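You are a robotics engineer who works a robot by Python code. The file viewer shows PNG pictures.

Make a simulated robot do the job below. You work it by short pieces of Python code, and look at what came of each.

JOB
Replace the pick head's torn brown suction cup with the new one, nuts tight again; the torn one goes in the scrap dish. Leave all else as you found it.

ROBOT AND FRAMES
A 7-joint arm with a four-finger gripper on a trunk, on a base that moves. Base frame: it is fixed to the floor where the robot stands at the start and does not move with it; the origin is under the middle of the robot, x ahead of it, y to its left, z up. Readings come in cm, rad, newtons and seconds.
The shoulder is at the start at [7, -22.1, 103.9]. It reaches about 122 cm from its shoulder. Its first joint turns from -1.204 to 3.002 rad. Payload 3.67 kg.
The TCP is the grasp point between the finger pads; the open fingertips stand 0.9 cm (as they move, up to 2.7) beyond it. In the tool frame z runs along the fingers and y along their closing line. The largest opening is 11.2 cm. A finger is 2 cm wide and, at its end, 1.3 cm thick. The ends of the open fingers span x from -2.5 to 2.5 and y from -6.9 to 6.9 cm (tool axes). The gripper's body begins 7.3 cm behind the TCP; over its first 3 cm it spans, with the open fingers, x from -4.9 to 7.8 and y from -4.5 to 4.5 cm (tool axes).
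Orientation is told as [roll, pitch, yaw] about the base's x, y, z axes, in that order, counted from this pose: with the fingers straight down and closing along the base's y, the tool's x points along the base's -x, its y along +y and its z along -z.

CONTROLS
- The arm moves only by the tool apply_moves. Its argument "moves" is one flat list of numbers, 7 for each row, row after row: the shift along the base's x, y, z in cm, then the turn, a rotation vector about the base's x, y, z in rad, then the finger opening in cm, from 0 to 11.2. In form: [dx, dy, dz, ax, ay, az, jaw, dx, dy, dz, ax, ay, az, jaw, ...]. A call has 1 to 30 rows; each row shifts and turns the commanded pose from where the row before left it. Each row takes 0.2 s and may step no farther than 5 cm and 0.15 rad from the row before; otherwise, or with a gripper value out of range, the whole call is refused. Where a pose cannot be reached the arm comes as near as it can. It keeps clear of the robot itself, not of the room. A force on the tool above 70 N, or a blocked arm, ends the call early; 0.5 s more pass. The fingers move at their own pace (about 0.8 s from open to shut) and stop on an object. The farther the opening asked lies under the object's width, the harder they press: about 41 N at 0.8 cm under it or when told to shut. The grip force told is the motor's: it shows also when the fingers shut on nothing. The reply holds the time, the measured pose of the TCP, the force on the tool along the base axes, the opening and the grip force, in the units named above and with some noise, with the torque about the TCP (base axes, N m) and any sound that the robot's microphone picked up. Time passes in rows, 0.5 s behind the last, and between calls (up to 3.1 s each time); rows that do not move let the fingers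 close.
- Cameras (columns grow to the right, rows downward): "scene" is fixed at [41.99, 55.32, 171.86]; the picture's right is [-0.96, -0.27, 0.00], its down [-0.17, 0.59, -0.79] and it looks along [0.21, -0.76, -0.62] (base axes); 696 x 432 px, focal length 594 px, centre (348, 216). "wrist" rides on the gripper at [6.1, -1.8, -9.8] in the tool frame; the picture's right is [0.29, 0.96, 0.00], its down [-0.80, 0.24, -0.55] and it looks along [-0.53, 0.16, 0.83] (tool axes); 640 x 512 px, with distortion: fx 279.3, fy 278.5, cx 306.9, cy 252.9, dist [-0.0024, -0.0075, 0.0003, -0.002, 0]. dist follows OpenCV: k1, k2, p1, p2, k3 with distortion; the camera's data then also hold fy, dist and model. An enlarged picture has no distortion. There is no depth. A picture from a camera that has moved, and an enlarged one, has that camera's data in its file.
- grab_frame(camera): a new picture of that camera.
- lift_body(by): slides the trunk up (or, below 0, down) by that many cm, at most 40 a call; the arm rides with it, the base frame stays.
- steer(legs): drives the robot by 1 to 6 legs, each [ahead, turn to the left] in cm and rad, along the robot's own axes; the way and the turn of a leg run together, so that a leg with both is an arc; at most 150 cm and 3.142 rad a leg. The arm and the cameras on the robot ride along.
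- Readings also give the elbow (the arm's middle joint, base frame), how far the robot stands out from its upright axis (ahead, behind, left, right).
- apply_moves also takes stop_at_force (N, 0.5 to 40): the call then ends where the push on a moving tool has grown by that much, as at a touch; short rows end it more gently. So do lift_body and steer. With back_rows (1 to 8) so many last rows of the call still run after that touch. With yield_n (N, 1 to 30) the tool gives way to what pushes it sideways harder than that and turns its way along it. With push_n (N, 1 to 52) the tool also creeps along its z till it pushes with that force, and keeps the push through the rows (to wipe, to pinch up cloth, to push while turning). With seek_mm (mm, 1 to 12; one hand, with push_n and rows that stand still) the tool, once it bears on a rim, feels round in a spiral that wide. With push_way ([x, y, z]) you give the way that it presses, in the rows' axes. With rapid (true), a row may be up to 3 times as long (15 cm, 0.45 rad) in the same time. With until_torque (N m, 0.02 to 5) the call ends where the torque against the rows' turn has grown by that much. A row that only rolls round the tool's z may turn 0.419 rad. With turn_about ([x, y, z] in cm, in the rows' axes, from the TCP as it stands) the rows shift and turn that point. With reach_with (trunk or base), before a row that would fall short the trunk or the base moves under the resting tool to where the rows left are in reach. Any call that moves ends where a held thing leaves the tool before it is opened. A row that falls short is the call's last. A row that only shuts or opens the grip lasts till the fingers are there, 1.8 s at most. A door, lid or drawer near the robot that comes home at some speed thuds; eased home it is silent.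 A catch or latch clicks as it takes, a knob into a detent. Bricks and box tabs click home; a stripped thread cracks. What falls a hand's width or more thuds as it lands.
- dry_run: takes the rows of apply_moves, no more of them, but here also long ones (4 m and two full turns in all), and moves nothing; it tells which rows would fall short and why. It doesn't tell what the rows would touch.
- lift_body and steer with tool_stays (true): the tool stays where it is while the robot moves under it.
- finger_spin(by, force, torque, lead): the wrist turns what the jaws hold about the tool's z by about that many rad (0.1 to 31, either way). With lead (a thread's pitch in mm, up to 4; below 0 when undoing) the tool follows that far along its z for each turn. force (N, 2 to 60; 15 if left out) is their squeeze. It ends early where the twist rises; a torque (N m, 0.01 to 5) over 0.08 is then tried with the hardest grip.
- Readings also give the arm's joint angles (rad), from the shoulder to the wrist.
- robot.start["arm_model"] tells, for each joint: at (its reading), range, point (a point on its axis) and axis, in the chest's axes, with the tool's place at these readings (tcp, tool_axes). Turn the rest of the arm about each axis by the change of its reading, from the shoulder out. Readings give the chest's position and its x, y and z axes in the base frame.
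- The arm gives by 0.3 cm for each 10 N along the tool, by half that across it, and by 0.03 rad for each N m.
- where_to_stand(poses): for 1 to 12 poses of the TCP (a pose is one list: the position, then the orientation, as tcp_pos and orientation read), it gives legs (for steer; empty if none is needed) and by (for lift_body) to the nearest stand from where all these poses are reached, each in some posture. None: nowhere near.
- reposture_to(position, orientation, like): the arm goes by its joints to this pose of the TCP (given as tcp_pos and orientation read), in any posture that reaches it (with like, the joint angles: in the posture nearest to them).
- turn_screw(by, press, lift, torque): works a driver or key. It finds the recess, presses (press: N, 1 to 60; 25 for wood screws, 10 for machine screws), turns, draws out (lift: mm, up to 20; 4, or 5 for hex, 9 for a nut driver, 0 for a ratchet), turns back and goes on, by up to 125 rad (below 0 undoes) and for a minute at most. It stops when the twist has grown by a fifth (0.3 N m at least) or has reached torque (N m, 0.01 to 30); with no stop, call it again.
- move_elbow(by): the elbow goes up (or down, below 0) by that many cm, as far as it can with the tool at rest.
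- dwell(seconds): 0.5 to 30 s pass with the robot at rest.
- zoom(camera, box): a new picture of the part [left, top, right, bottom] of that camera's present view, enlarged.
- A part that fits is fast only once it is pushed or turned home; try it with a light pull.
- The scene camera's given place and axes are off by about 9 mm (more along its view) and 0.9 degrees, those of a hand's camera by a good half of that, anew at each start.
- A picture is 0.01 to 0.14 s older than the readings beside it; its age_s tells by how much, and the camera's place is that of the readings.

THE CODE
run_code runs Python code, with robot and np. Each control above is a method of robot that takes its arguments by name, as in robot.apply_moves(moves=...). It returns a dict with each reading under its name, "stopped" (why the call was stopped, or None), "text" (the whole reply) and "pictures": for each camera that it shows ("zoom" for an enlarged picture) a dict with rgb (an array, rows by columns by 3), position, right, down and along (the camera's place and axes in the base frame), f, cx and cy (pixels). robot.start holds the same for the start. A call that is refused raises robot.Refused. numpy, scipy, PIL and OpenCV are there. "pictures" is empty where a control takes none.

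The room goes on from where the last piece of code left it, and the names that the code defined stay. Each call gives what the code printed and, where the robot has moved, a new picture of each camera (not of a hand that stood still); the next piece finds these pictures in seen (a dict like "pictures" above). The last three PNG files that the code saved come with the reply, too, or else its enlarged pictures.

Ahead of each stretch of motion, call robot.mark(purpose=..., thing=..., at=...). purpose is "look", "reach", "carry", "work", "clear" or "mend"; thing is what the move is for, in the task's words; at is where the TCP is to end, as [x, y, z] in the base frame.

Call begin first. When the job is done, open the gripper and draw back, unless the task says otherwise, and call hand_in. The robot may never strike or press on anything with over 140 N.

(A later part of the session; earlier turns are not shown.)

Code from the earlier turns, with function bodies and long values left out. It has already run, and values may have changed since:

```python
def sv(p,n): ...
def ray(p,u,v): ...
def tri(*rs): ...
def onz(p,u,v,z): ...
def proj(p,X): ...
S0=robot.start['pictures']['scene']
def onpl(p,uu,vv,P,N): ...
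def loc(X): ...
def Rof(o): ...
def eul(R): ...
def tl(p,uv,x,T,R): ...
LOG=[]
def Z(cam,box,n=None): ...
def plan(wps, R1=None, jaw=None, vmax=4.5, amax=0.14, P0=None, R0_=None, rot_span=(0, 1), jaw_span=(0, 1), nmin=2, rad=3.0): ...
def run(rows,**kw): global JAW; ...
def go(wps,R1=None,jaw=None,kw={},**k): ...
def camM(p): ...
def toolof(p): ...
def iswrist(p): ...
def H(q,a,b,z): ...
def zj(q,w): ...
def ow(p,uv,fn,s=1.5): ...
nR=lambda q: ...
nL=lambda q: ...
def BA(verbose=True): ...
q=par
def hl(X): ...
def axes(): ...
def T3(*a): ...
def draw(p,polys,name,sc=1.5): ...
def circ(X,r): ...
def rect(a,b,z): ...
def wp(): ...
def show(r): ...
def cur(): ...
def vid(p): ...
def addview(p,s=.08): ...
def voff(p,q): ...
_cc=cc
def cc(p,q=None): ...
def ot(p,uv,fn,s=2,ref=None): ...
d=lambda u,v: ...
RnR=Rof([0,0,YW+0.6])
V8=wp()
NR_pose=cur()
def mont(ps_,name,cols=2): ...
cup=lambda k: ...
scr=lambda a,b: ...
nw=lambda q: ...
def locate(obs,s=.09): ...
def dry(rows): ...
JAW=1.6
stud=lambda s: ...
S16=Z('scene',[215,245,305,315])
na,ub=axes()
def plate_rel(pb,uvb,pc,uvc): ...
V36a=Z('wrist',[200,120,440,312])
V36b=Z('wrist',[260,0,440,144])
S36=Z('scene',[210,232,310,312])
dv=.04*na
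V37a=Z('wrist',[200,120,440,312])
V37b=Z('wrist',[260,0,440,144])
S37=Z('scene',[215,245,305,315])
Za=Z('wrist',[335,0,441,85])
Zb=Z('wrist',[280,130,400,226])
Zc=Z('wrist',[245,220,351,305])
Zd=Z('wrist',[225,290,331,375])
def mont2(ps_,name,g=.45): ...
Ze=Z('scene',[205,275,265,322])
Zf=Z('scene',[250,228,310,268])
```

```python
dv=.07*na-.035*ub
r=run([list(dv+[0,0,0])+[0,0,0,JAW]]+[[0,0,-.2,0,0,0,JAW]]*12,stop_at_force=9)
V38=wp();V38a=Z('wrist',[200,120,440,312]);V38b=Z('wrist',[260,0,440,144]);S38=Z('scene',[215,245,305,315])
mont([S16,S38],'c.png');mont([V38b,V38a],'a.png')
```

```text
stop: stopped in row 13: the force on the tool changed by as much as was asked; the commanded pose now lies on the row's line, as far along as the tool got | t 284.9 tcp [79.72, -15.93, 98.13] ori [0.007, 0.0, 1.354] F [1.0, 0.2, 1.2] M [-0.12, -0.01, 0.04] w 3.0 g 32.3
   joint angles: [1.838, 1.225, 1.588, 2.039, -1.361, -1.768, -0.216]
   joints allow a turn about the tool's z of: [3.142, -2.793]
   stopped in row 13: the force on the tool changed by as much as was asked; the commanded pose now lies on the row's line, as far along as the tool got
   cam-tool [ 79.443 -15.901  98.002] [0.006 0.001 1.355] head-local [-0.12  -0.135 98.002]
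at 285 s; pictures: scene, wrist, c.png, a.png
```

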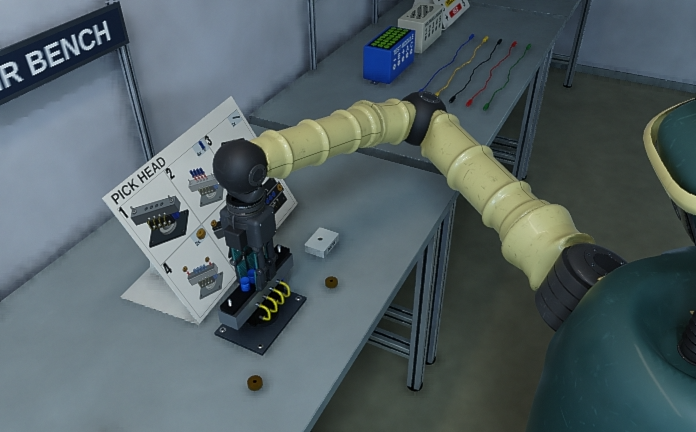

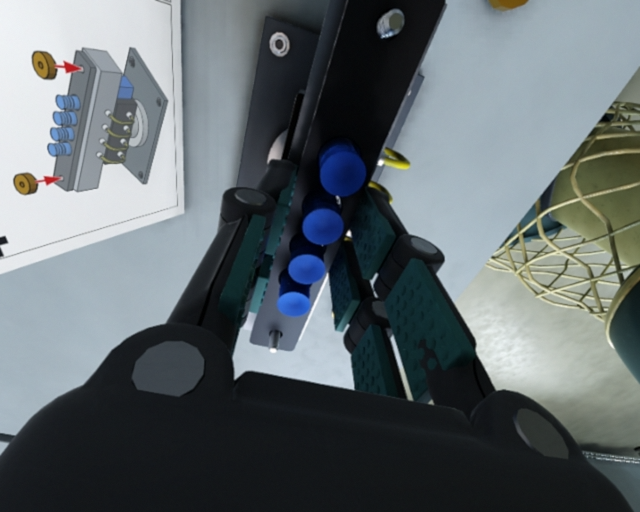

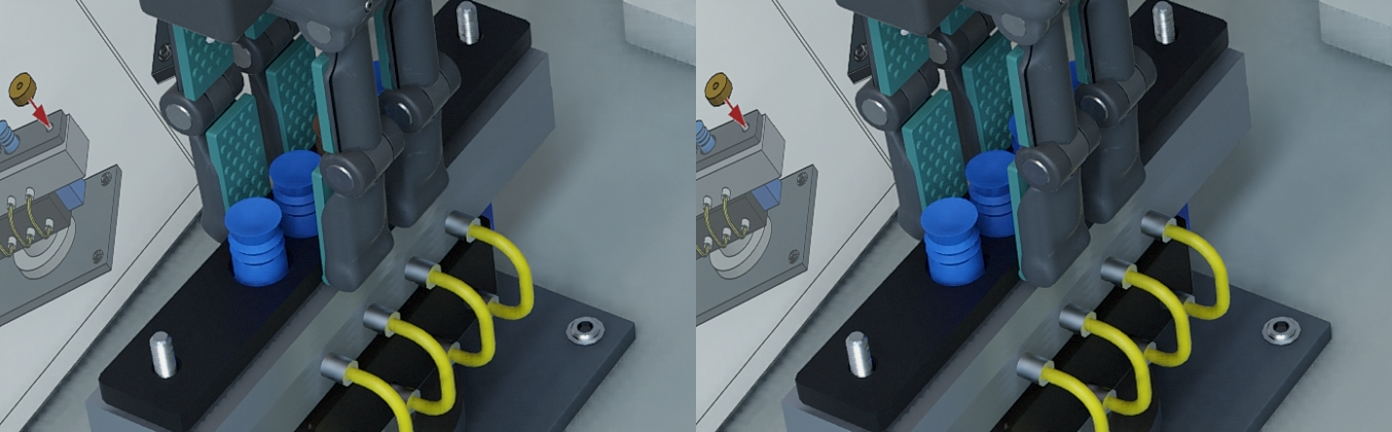

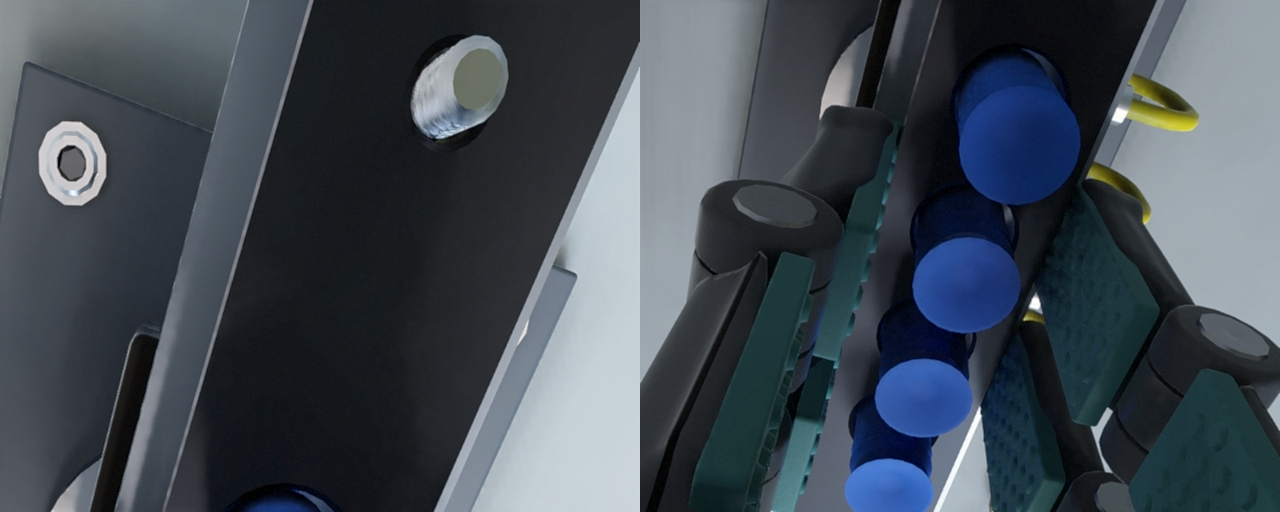

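```python
def curm(): return (cur()[0]+np.array(LOG[-1]['tcp_pos'])-[.12,-.07,.08])/2
p0=curm()
robot.mark(purpose='clear',thing='keeper plate, on the head',at=list(p0+[0,0,2]))
run([[0,0,0,0,0,0,4.2],[0,0,.6,0,0,0,4.2],[0,0,1.5,0,0,0,4.2]])
tgr=NR_pose[0]+voff(V8,q)+[0,0,.03];print(hl(tgr))
rows=plan([p0+[0,0,6.5],H(q,-8,-13,102),tgr+[0,0,3]],RnR,4.2,P0=p0+[0,0,2.1],rad=4,vmax=3.8,rot_span=(.1,.8))
if dry(rows):
    robot.mark(purpose='reach',thing='right nut on the bench',at=list(tgr))
    r=run(rows);print(r['elbow'])
    V39=wp();V39a=Z('wrist',[230,140,410,284]);draw(V39a,[circ(cur()[0]-[0,0,4.7],rr) for rr in (.33,1.35)],'a.png')
    c=proj(cc(S0),tgr);S39=Z('scene',[c[0]-45,c[1]-40,c[0]+45,c[1]+20]);draw(S39,[],'b.png')
    S39h=Z('scene',[215,240,305,320]);draw(S39h,[],'c.png')
```

```text
stop: None | t 286.2 tcp [79.68, -15.78, 100.08] ori [0.001, 0.007, 1.356] F [0.0, -0.8, -0.4] M [0.01, -0.03, 0.02] w 4.2 g 0.0
   joint angles: [1.869, 1.211, 1.592, 2.026, -1.34, -1.799, -0.209]
   joints allow a turn about the tool's z of: [3.142, -2.793]
   cam-tool [ 79.377 -15.719 100.091] [0.002 0.009 1.354] head-local [ -0.223   0.029 100.091]
[ -8.033 -13.822  87.934]
dry: 10 every row is in reach
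stop: None | t 288.8 tcp [68.83, -27.55, 91.09] ori [0.004, -0.009, 1.958] F [0.6, 0.5, -0.2] M [0.02, 0.02, 0.01] w 4.2 g 0.0
   joint angles: [1.885, 1.581, 1.482, 2.297, -1.414, -1.742, -0.923]
   joints allow a turn about the tool's z of: [3.84, -1.92]
   cam-tool [ 68.707 -27.577  90.951] [ 0.005 -0.004  1.958] head-local [ -8.165 -13.805  90.951]
[41.54, -66.33, 104.64]
at 289 s; pictures: scene, wrist, a.png, b.png, c.png
```

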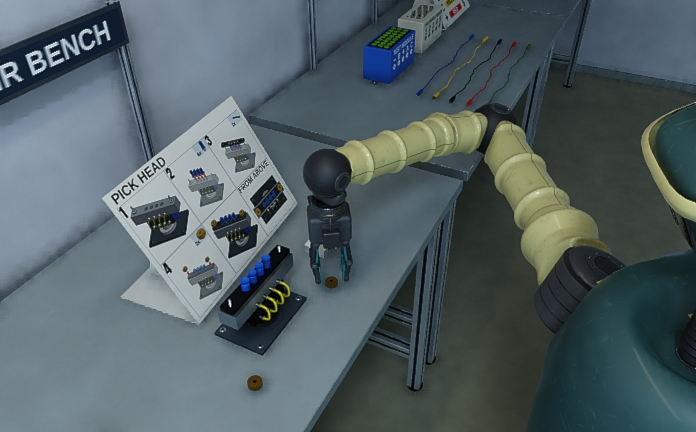

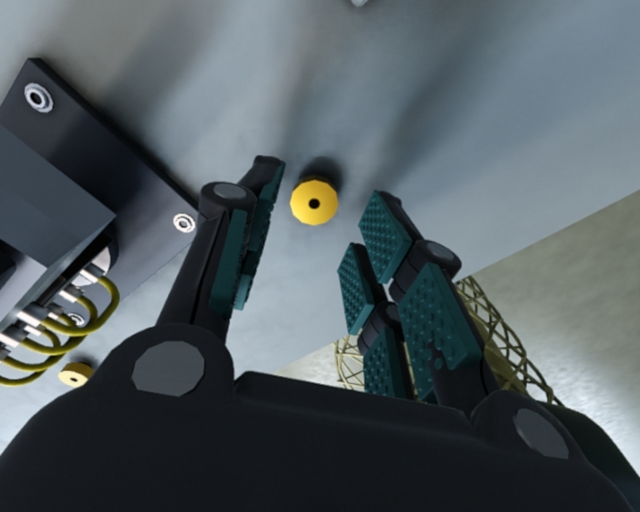

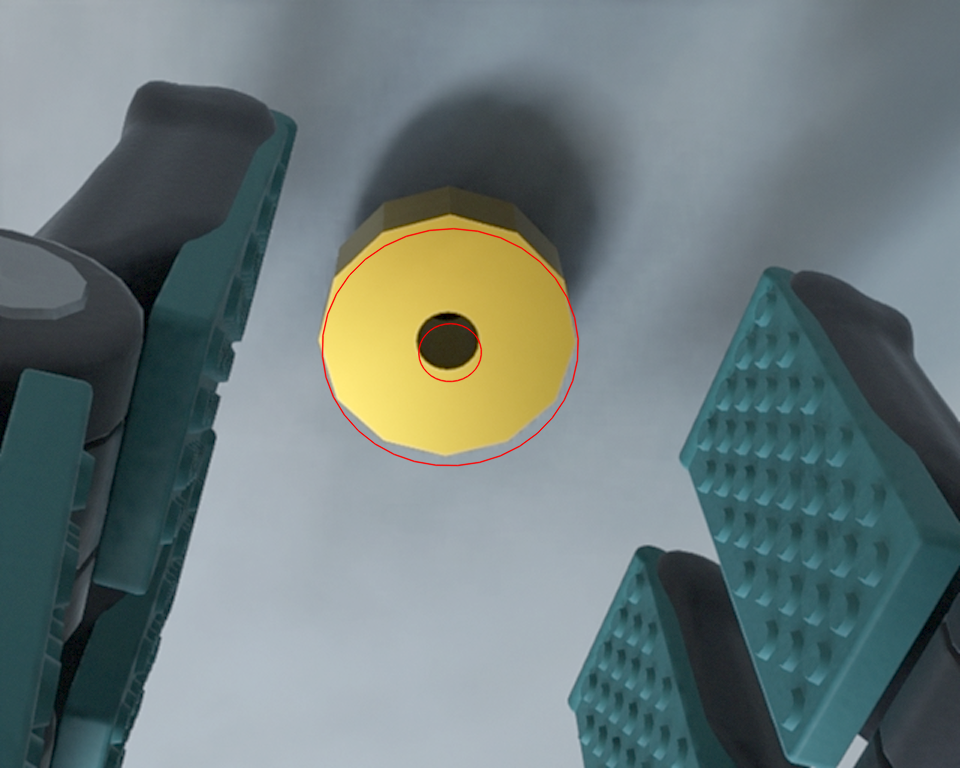

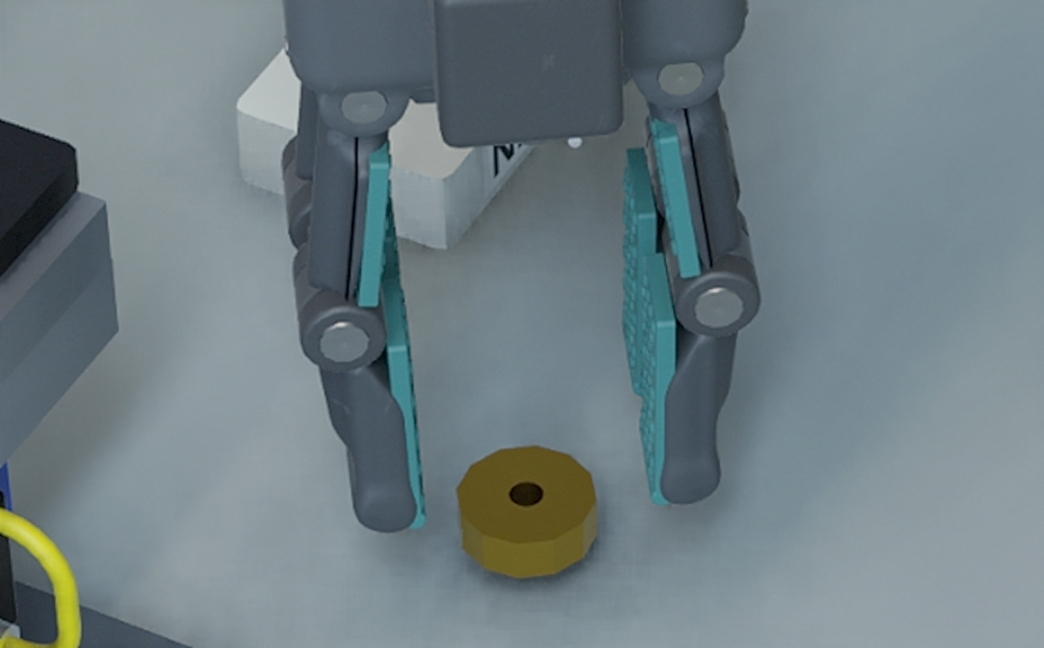

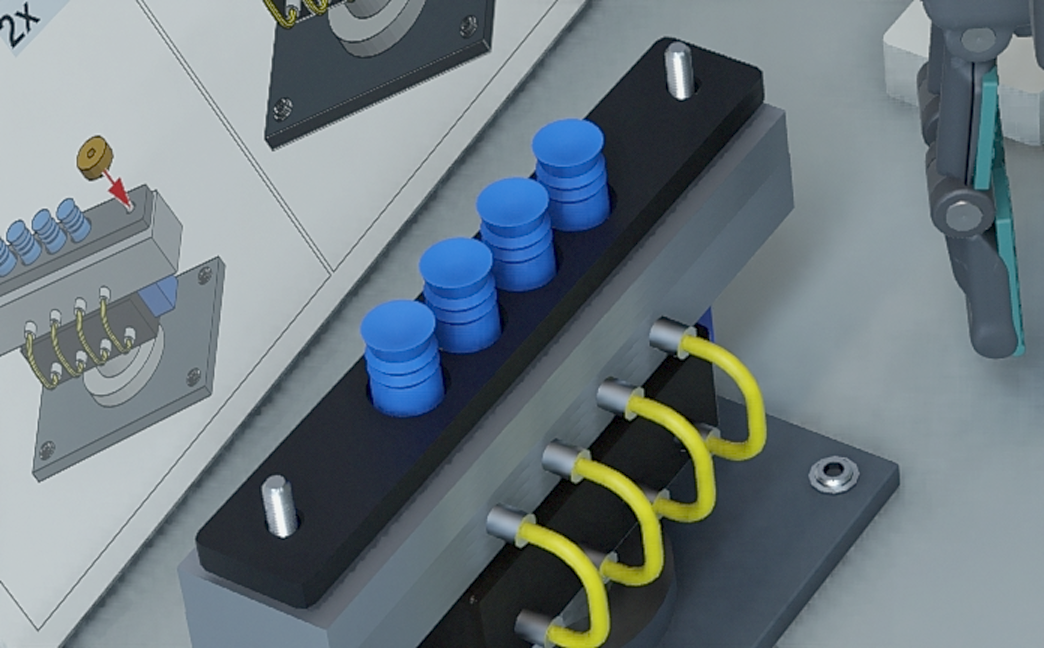

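```python
p0=cur()[0];X=onz(_cc(V39a),*d(448,341),p0[2]-4.78);dv=X-p0+[0,0,1.75];print(dv)
rows=plan([p0+dv+[0,0,1.6],p0+dv],RnR,3.6,vmax=1.0,rad=.8)
r=run(np.r_[rows,[[0,0,0,0,0,0,3.6],[0,0,0,0,0,0,1.8]]])
p0=curm();tg=H(q,0,-q['ns'],103)
rows=plan([p0+[0,0,15],tg+[0,0,1.5],tg],RnR,P0=p0,rad=3.5,vmax=3.8)
if dry(rows):
    robot.mark(purpose='carry',thing='right nut onto its stud',at=list(H(q,0,-q['ns'],99.5)))
    r=run(rows);print(r['elbow'])
    V40=wp();V40a=Z('wrist',[240,180,420,324]);V40b=Z('wrist',[220,150,400,294])
    draw(V40b,[circ(cur()[0]-[0,0,1.72],rr) for rr in (.33,1.35)]+[circ(stud(-1)(q),.2)],'a.png')
    S40=Z('scene',[235,205,325,265]);draw(S40,[],'b.png')
```

```text
[ 0.072 -0.062 -3.03 ]
stop: None | t 290.7 tcp [68.94, -27.54, 87.95] ori [-0.001, 0.001, 1.956] F [-0.6, 0.2, -0.3] M [0.0, -0.02, 0.0] w 2.42 g 24.0
   mean force: [-0.04, -0.25, -0.03]
   joint angles: [1.857, 1.592, 1.438, 2.311, -1.471, -1.688, -0.927]
   joints allow a turn about the tool's z of: [3.84, -1.92]
   cam-tool [ 68.78  -27.511  87.797] [0.001 0.001 1.957] head-local [ -8.107 -13.726  87.797]
dry: 9 every row is in reach
stop: None | t 292.9 tcp [78.21, -23.73, 103.09] ori [-0.006, -0.002, 1.964] F [0.4, 0.3, -0.4] M [-0.02, -0.01, -0.01] w 2.42 g 23.9
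   joint angles: [1.93, 1.342, 1.618, 2.026, -1.314, -1.885, -0.934]
   joints allow a turn about the tool's z of: [3.84, -2.094]
   cam-tool [ 78.052 -23.676 103.084] [-0.004 -0.     1.965] head-local [  0.153  -8.029 103.084]
[51.92, -60.95, 109.26]
at 293 s; pictures: scene, wrist, a.png, b.png
```

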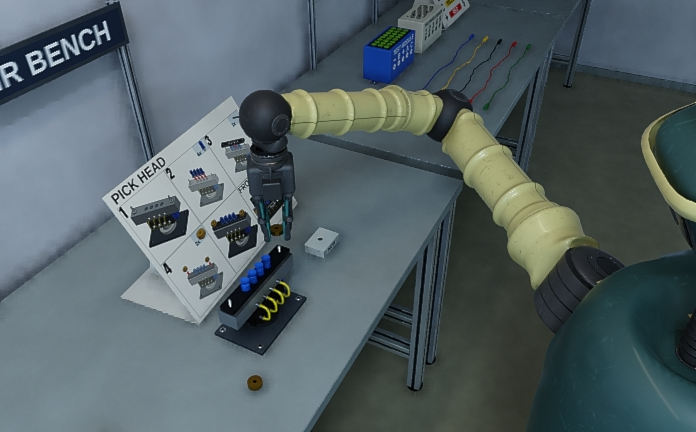

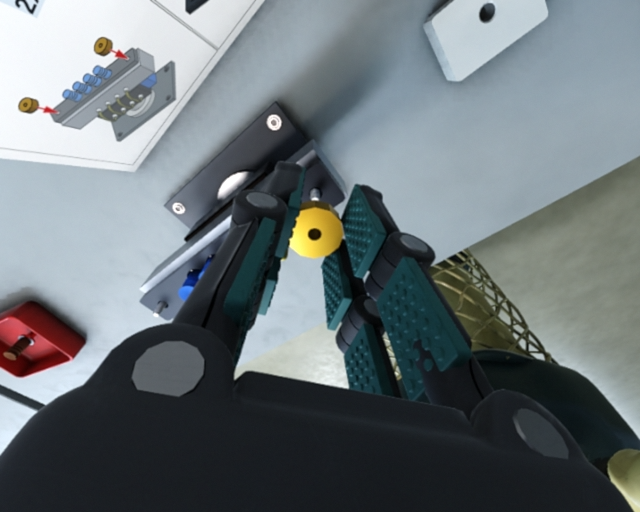

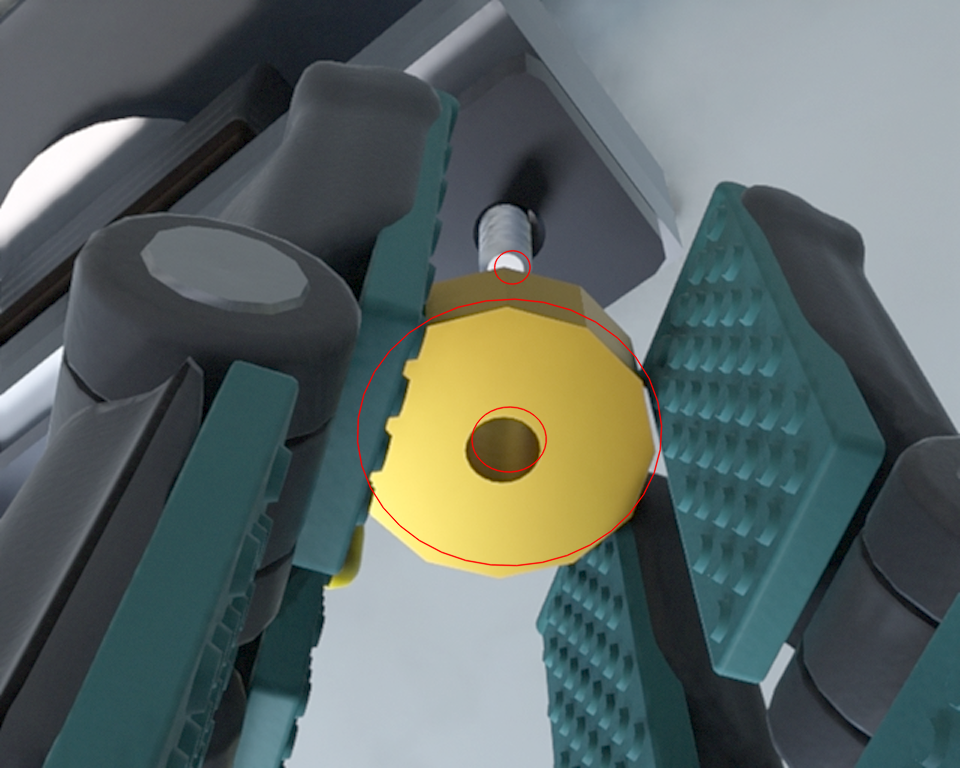

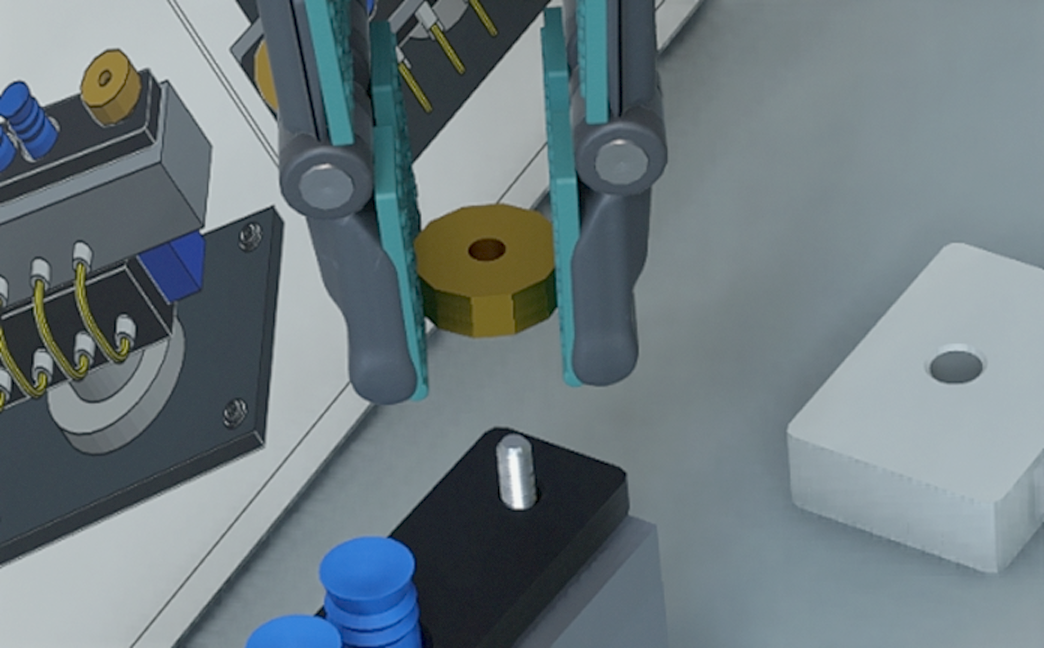

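```python
addview(V40,.12);ow(V40b,d(507,270),stud(-1),2);ow(V40,(273.5,122.5),scr(1,-1),.6);ow(V40,(178,209),scr(1,1),.6)
for uv,s in zip([(327,186),(622,161)],(-1,1)): ot(S40,d(*uv),lambda q,s=s:(-q['xj'],s*(1.21+q['dj']),zj(q,2.42)),1.5,V40)
BA(False)
nn,e=T3((S40,d(486,249)),(V40b,d(503,450)));ss,e2=T3((S40,d(513,441)),(V40b,d(507,270)));print(nn,e,ss,e2,hl(cur()[0]+voff(V40,q)))
dl=ss-nn;dv=dl[0]*na+dl[1]*ub+[0,0,dl[2]+1.4+.5];print(dl,dv)
p0=cur()[0]
r=go([p0+dv+[0,0,1],p0+dv],RnR,vmax=.9,rad=.5)
V41=wp();V41a=Z('wrist',[240,180,420,324])
S41=Z('scene',[250,222,310,262]);draw(S41,[circ(H(q,0,-q['ns'],q['zt']+1.9),rr) for rr in (.33,1.35)],'b.png');draw(V41a,[],'a.png')
```

```text
[  0.157  -8.034 101.486] [0.01 0.01] [-0.003 -8.005 97.133] [0.01 0.01] [  0.144  -8.081 103.039]
[-0.16   0.029 -4.354] [-0.151  0.062 -2.454]
stop: None | t 294.0 tcp [78.05, -23.73, 100.68] ori [-0.003, -0.001, 1.955] F [-0.2, -0.5, -0.4] M [0.03, 0.0, -0.02] w 2.42 g 23.8
   joint angles: [1.913, 1.358, 1.592, 2.053, -1.337, -1.847, -0.927]
   joints allow a turn about the tool's z of: [3.84, -2.094]
   cam-tool [ 77.781 -23.723 100.629] [-0.003 -0.002  1.956] head-local [ -0.103  -8.136 100.629]
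at 294 s; pictures: scene, wrist, b.png, a.png
```

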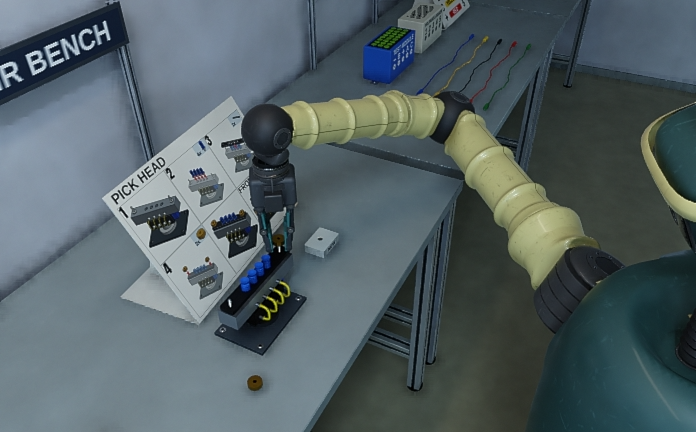

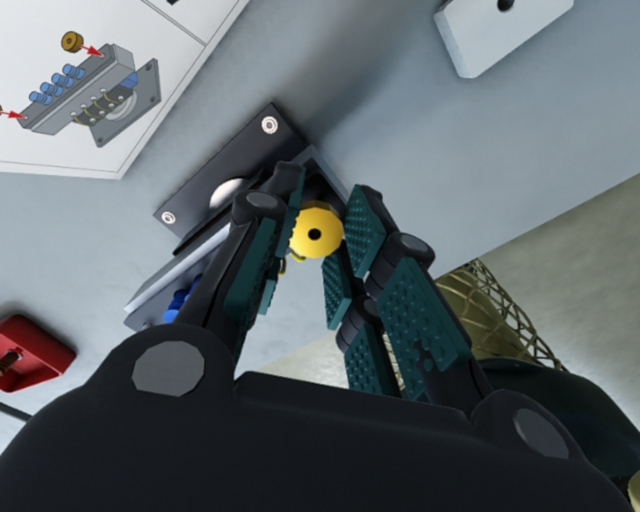

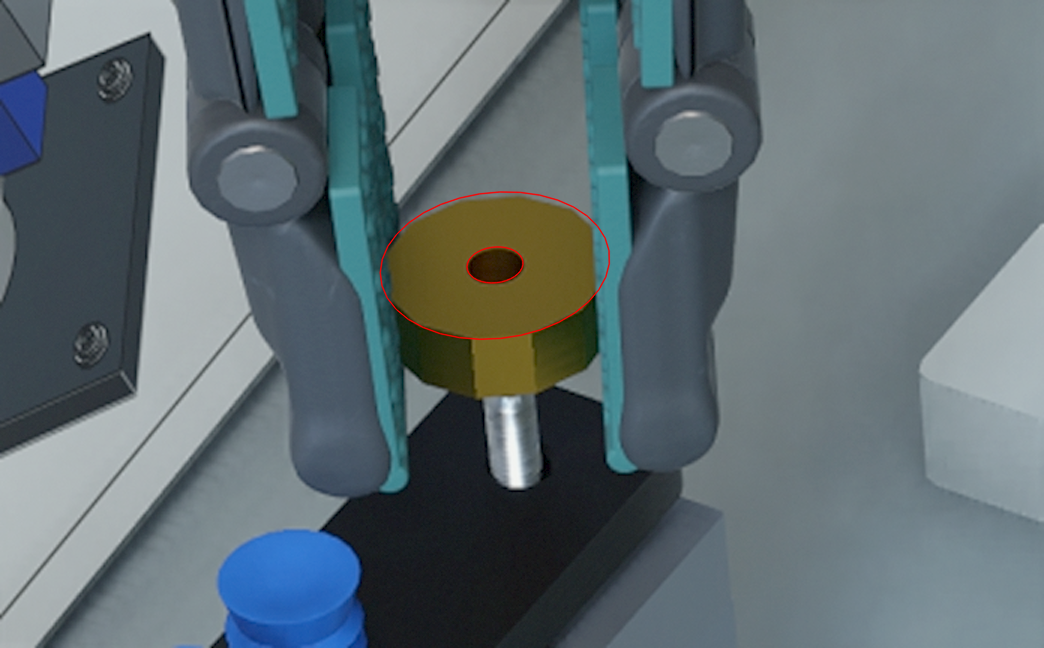

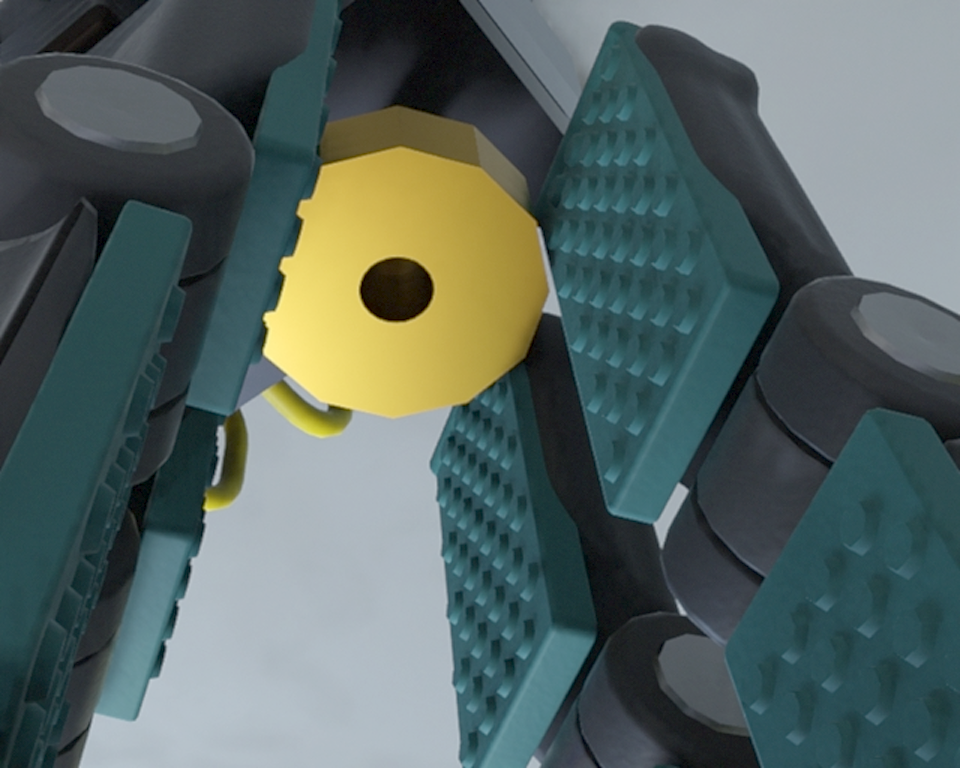

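```python
r=run([[0,0,-.15,0,0,0,JAW]]*12,stop_at_force=4)
V42=wp();V42a=Z('wrist',[240,180,420,324])
S42=Z('scene',[250,222,310,262]);draw(S42,[circ(H(q,0,-q['ns'],q['zn']+.4),rr) for rr in (.33,1.35)],'b.png');draw(V42a,[],'a.png')
```

```text
stop: stopped in row 6: the force on the tool changed by as much as was asked; the commanded pose now lies on the row's line, as far along as the tool got | t 295.7 tcp [77.95, -23.72, 100.06] ori [-0.003, -0.001, 1.955] F [1.0, 1.4, -0.1] M [0.0, 0.02, 0.01] w 2.42 g 23.7
   joint angles: [1.909, 1.361, 1.583, 2.056, -1.344, -1.836, -0.927]
   joints allow a turn about the tool's z of: [3.84, -2.094]
   stopped in row 6: the force on the tool changed by as much as was asked; the commanded pose now lies on the row's line, as far along as the tool got
   cam-tool [ 77.89  -23.625  99.916] [-0.005 -0.001  1.957] head-local [-0.017 -8.017 99.916]
at 296 s; pictures: scene, wrist, b.png, a.png
```

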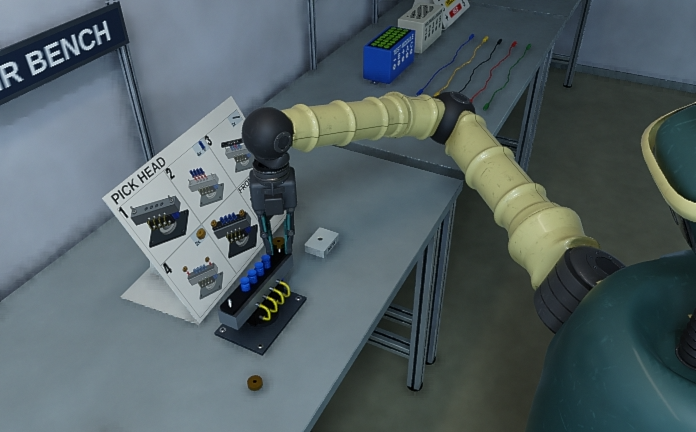

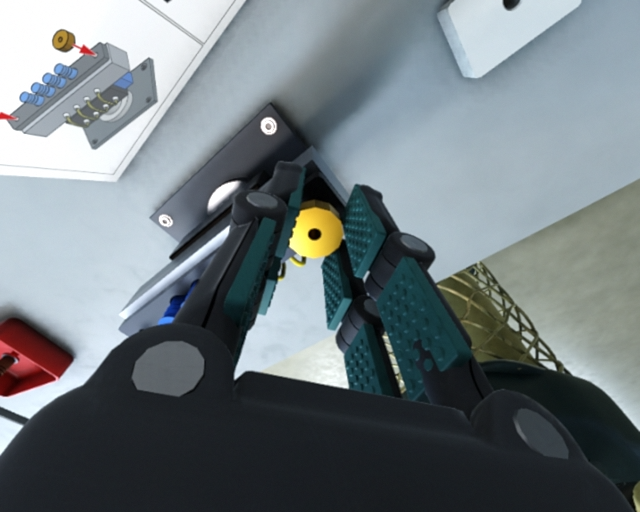

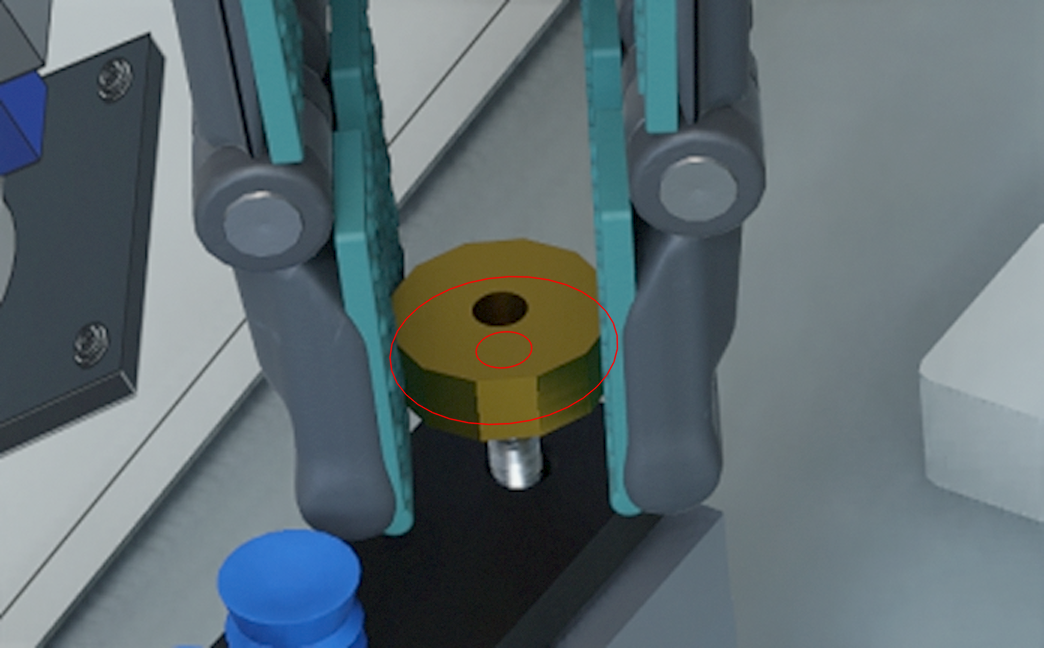

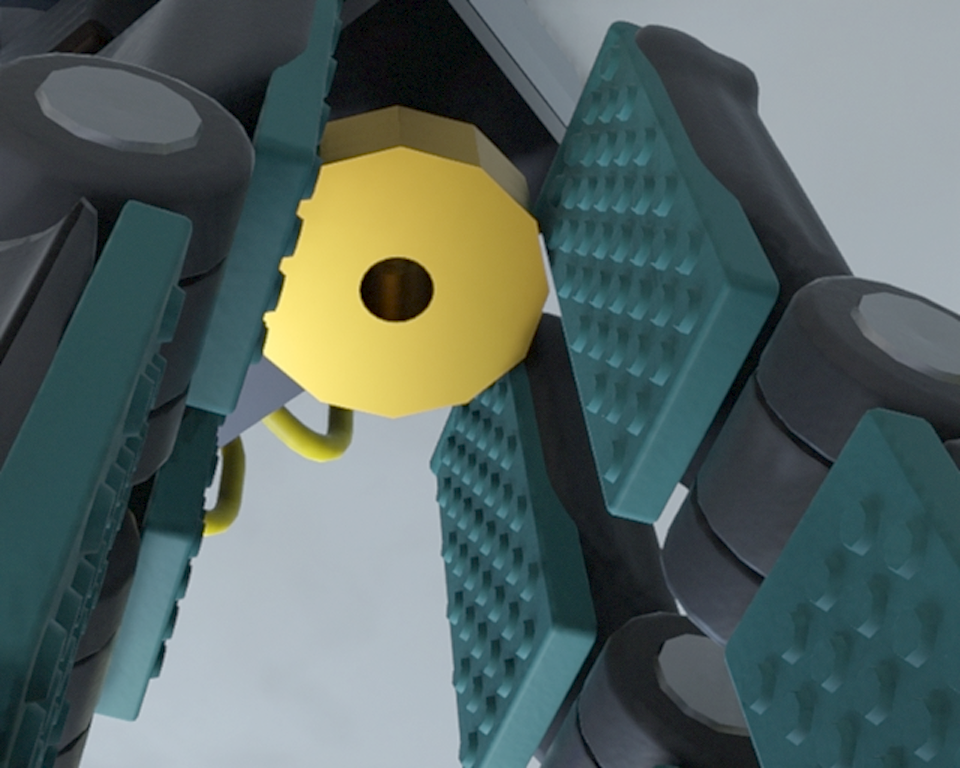

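```python
r=run([[.035,.055,0,0,0,0,JAW]]+[[0,0,-.12,0,0,0,JAW]]*9,stop_at_force=5)
V42=wp();V42a=Z('wrist',[240,180,420,324])
S42=Z('scene',[250,222,310,262]);draw(S42,[circ(H(q,0,-q['ns'],q['zn']+.4),rr) for rr in (.33,1.35)],'b.png');draw(V42a,[],'a.png')
```

```text
stop: stopped in row 4: the force on the tool changed by as much as was asked; the commanded pose now lies on the row's line, as far along as the tool got | t 297.1 tcp [77.98, -23.74, 100.01] ori [-0.003, 0.001, 1.955] F [0.0, -1.4, -0.9] M [-0.04, 0.02, 0.0] w 2.42 g 23.5
   joint angles: [1.911, 1.361, 1.581, 2.056, -1.344, -1.836, -0.927]
   joints allow a turn about the tool's z of: [3.84, -2.094]
   stopped in row 4: the force on the tool changed by as much as was asked; the commanded pose now lies on the row's line, as far along as the tool got
   cam-tool [ 77.92  -23.657  99.87 ] [-0.004  0.     1.957] head-local [ 0.019 -8.042 99.87 ]
at 297 s; pictures: scene, wrist, b.png, a.png
```

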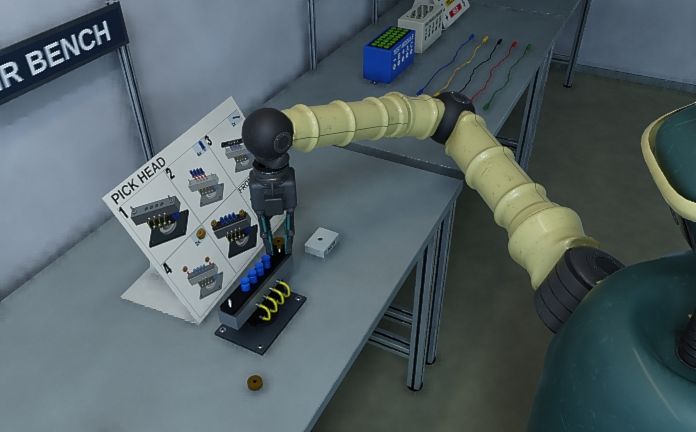

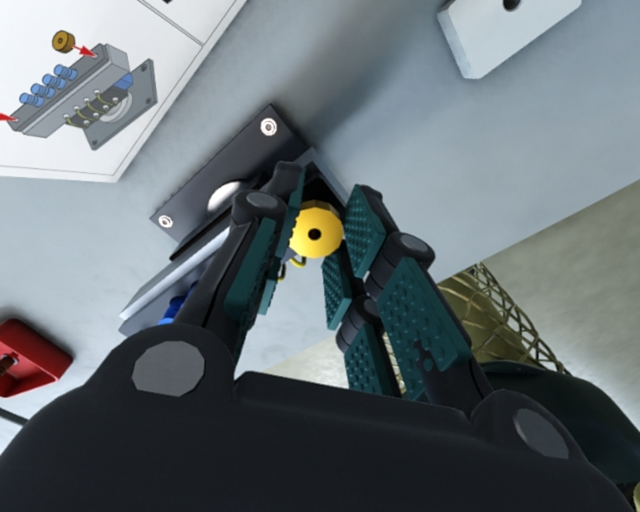

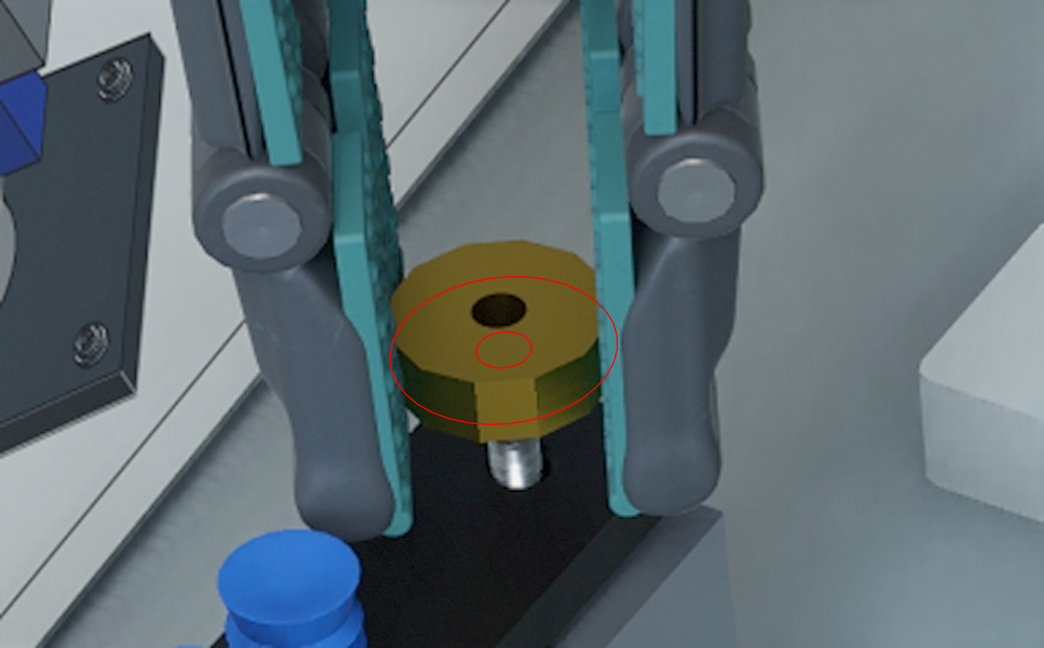

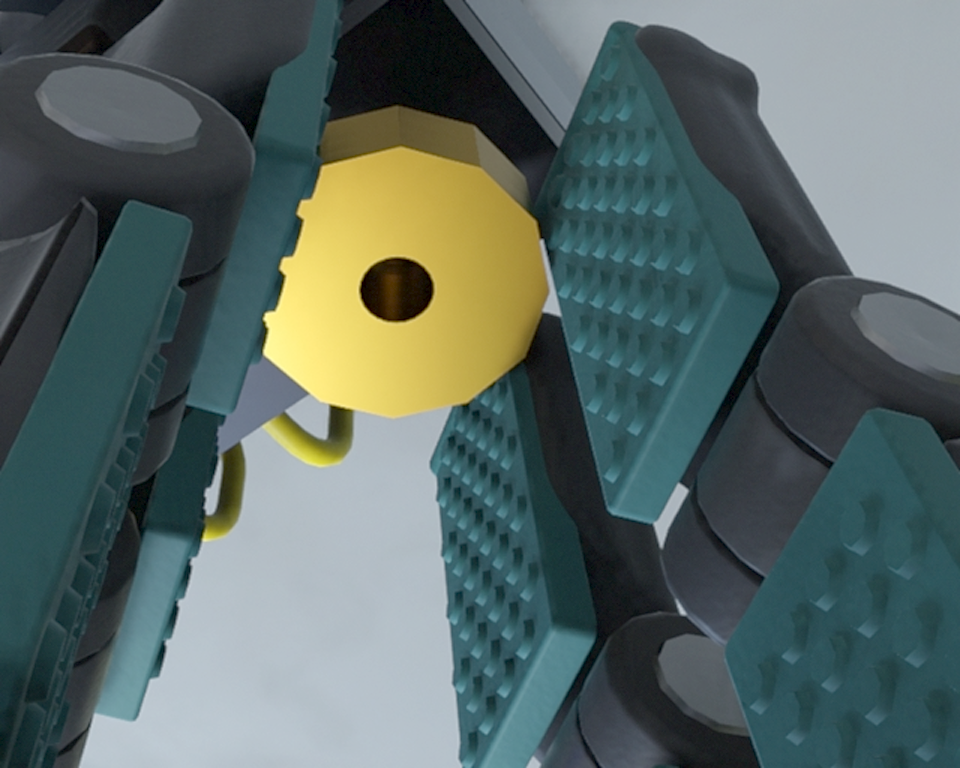

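```python
robot.mark(purpose='work',thing='right nut: start it on its stud and tighten it',at=list(H(q,0,-q['ns'],99.0)))
r=run([[0,0,0,0,0,0,JAW]]*3,push_n=7,seek_mm=1.5)
V42=wp();V42a=Z('wrist',[240,180,420,324])
S42=Z('scene',[250,222,310,262]);draw(S42,[circ(H(q,0,-q['ns'],q['zn']+.4),rr) for rr in (.33,1.35)],'b.png');draw(V42a,[],'a.png')
```

```text
stop: None | t 314.4 tcp [78.09, -23.72, 99.21] ori [-0.003, -0.007, 1.964] F [-1.3, 0.4, 8.5] M [-0.06, 0.08, -0.02] w 2.42 g 22.7
   mean force: [-1.23, -1.41, 6.23]
   joint angles: [1.976, 1.367, 1.494, 2.059, -1.342, -1.806, -0.944]
   joints allow a turn about the tool's z of: [3.84, -2.094]
   the tool went since the first touch: [0.0, 0.0, -0.01]
   cam-tool [ 77.976 -23.623  99.339] [-0.006 -0.003  1.966] head-local [ 0.067 -7.997 99.339]
at 314 s; pictures: scene, wrist, b.png, a.png
```

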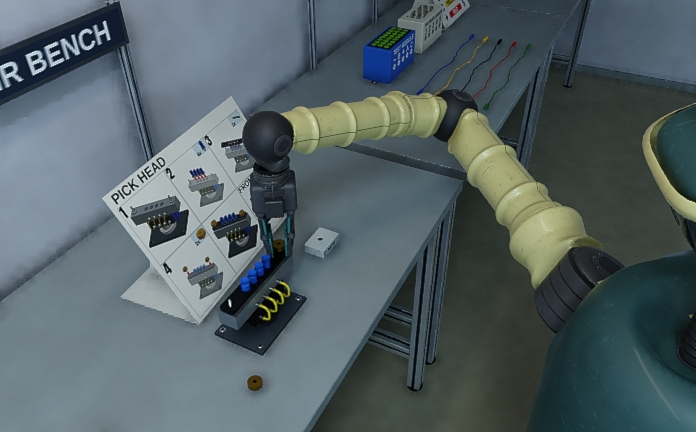

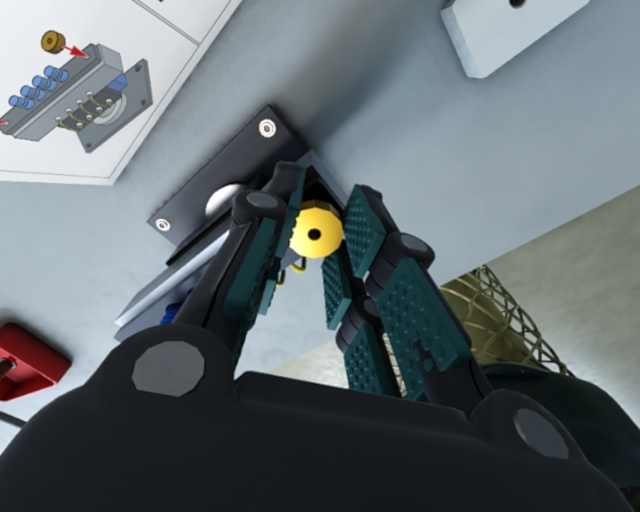

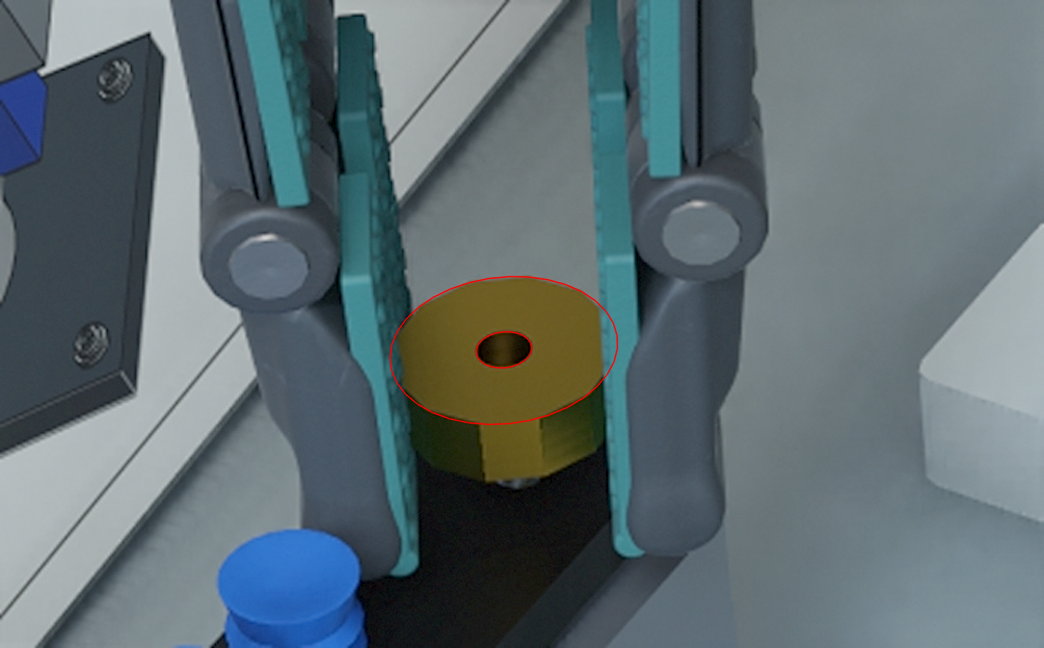

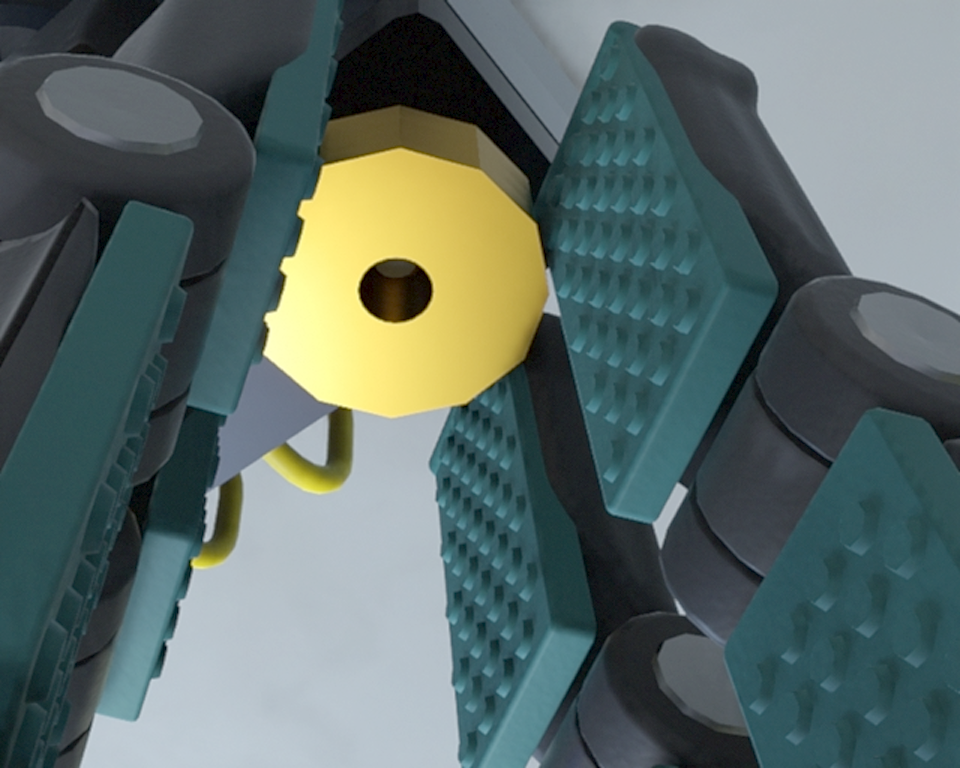

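```python
r=show(robot.finger_spin(by=31,force=15,torque=0.6,lead=1.0));print(r['elbow'])
V43=wp();V43a=Z('wrist',[240,180,420,324])
S43=Z('scene',[250,222,310,262]);draw(S43,[circ(nR(q),rr) for rr in (.33,1.35)],'b.png');draw(V43a,[],'a.png')
```

```text
stop: None | t 371.3 tcp [77.9, -23.63, 98.92] ori [-0.009, -0.014, -2.047] F [0.1, 0.2, -1.2] M [-0.02, 0.04, 0.02] w 3.61 g 0.0
   mean force: [-0.12, -0.76, -0.18]
   joint angles: [2.96, 0.986, 0.202, 2.058, -1.051, -1.319, 2.88]
   fingers rolled: 16.738
   strokes: 12
   cam-tool [ 77.831 -23.638  98.881] [-0.01  -0.011 -2.047] head-local [-0.071 -8.042 98.881]
[44.5, -55.79, 131.99]
at 371 s; pictures: scene, wrist, b.png, a.png
```

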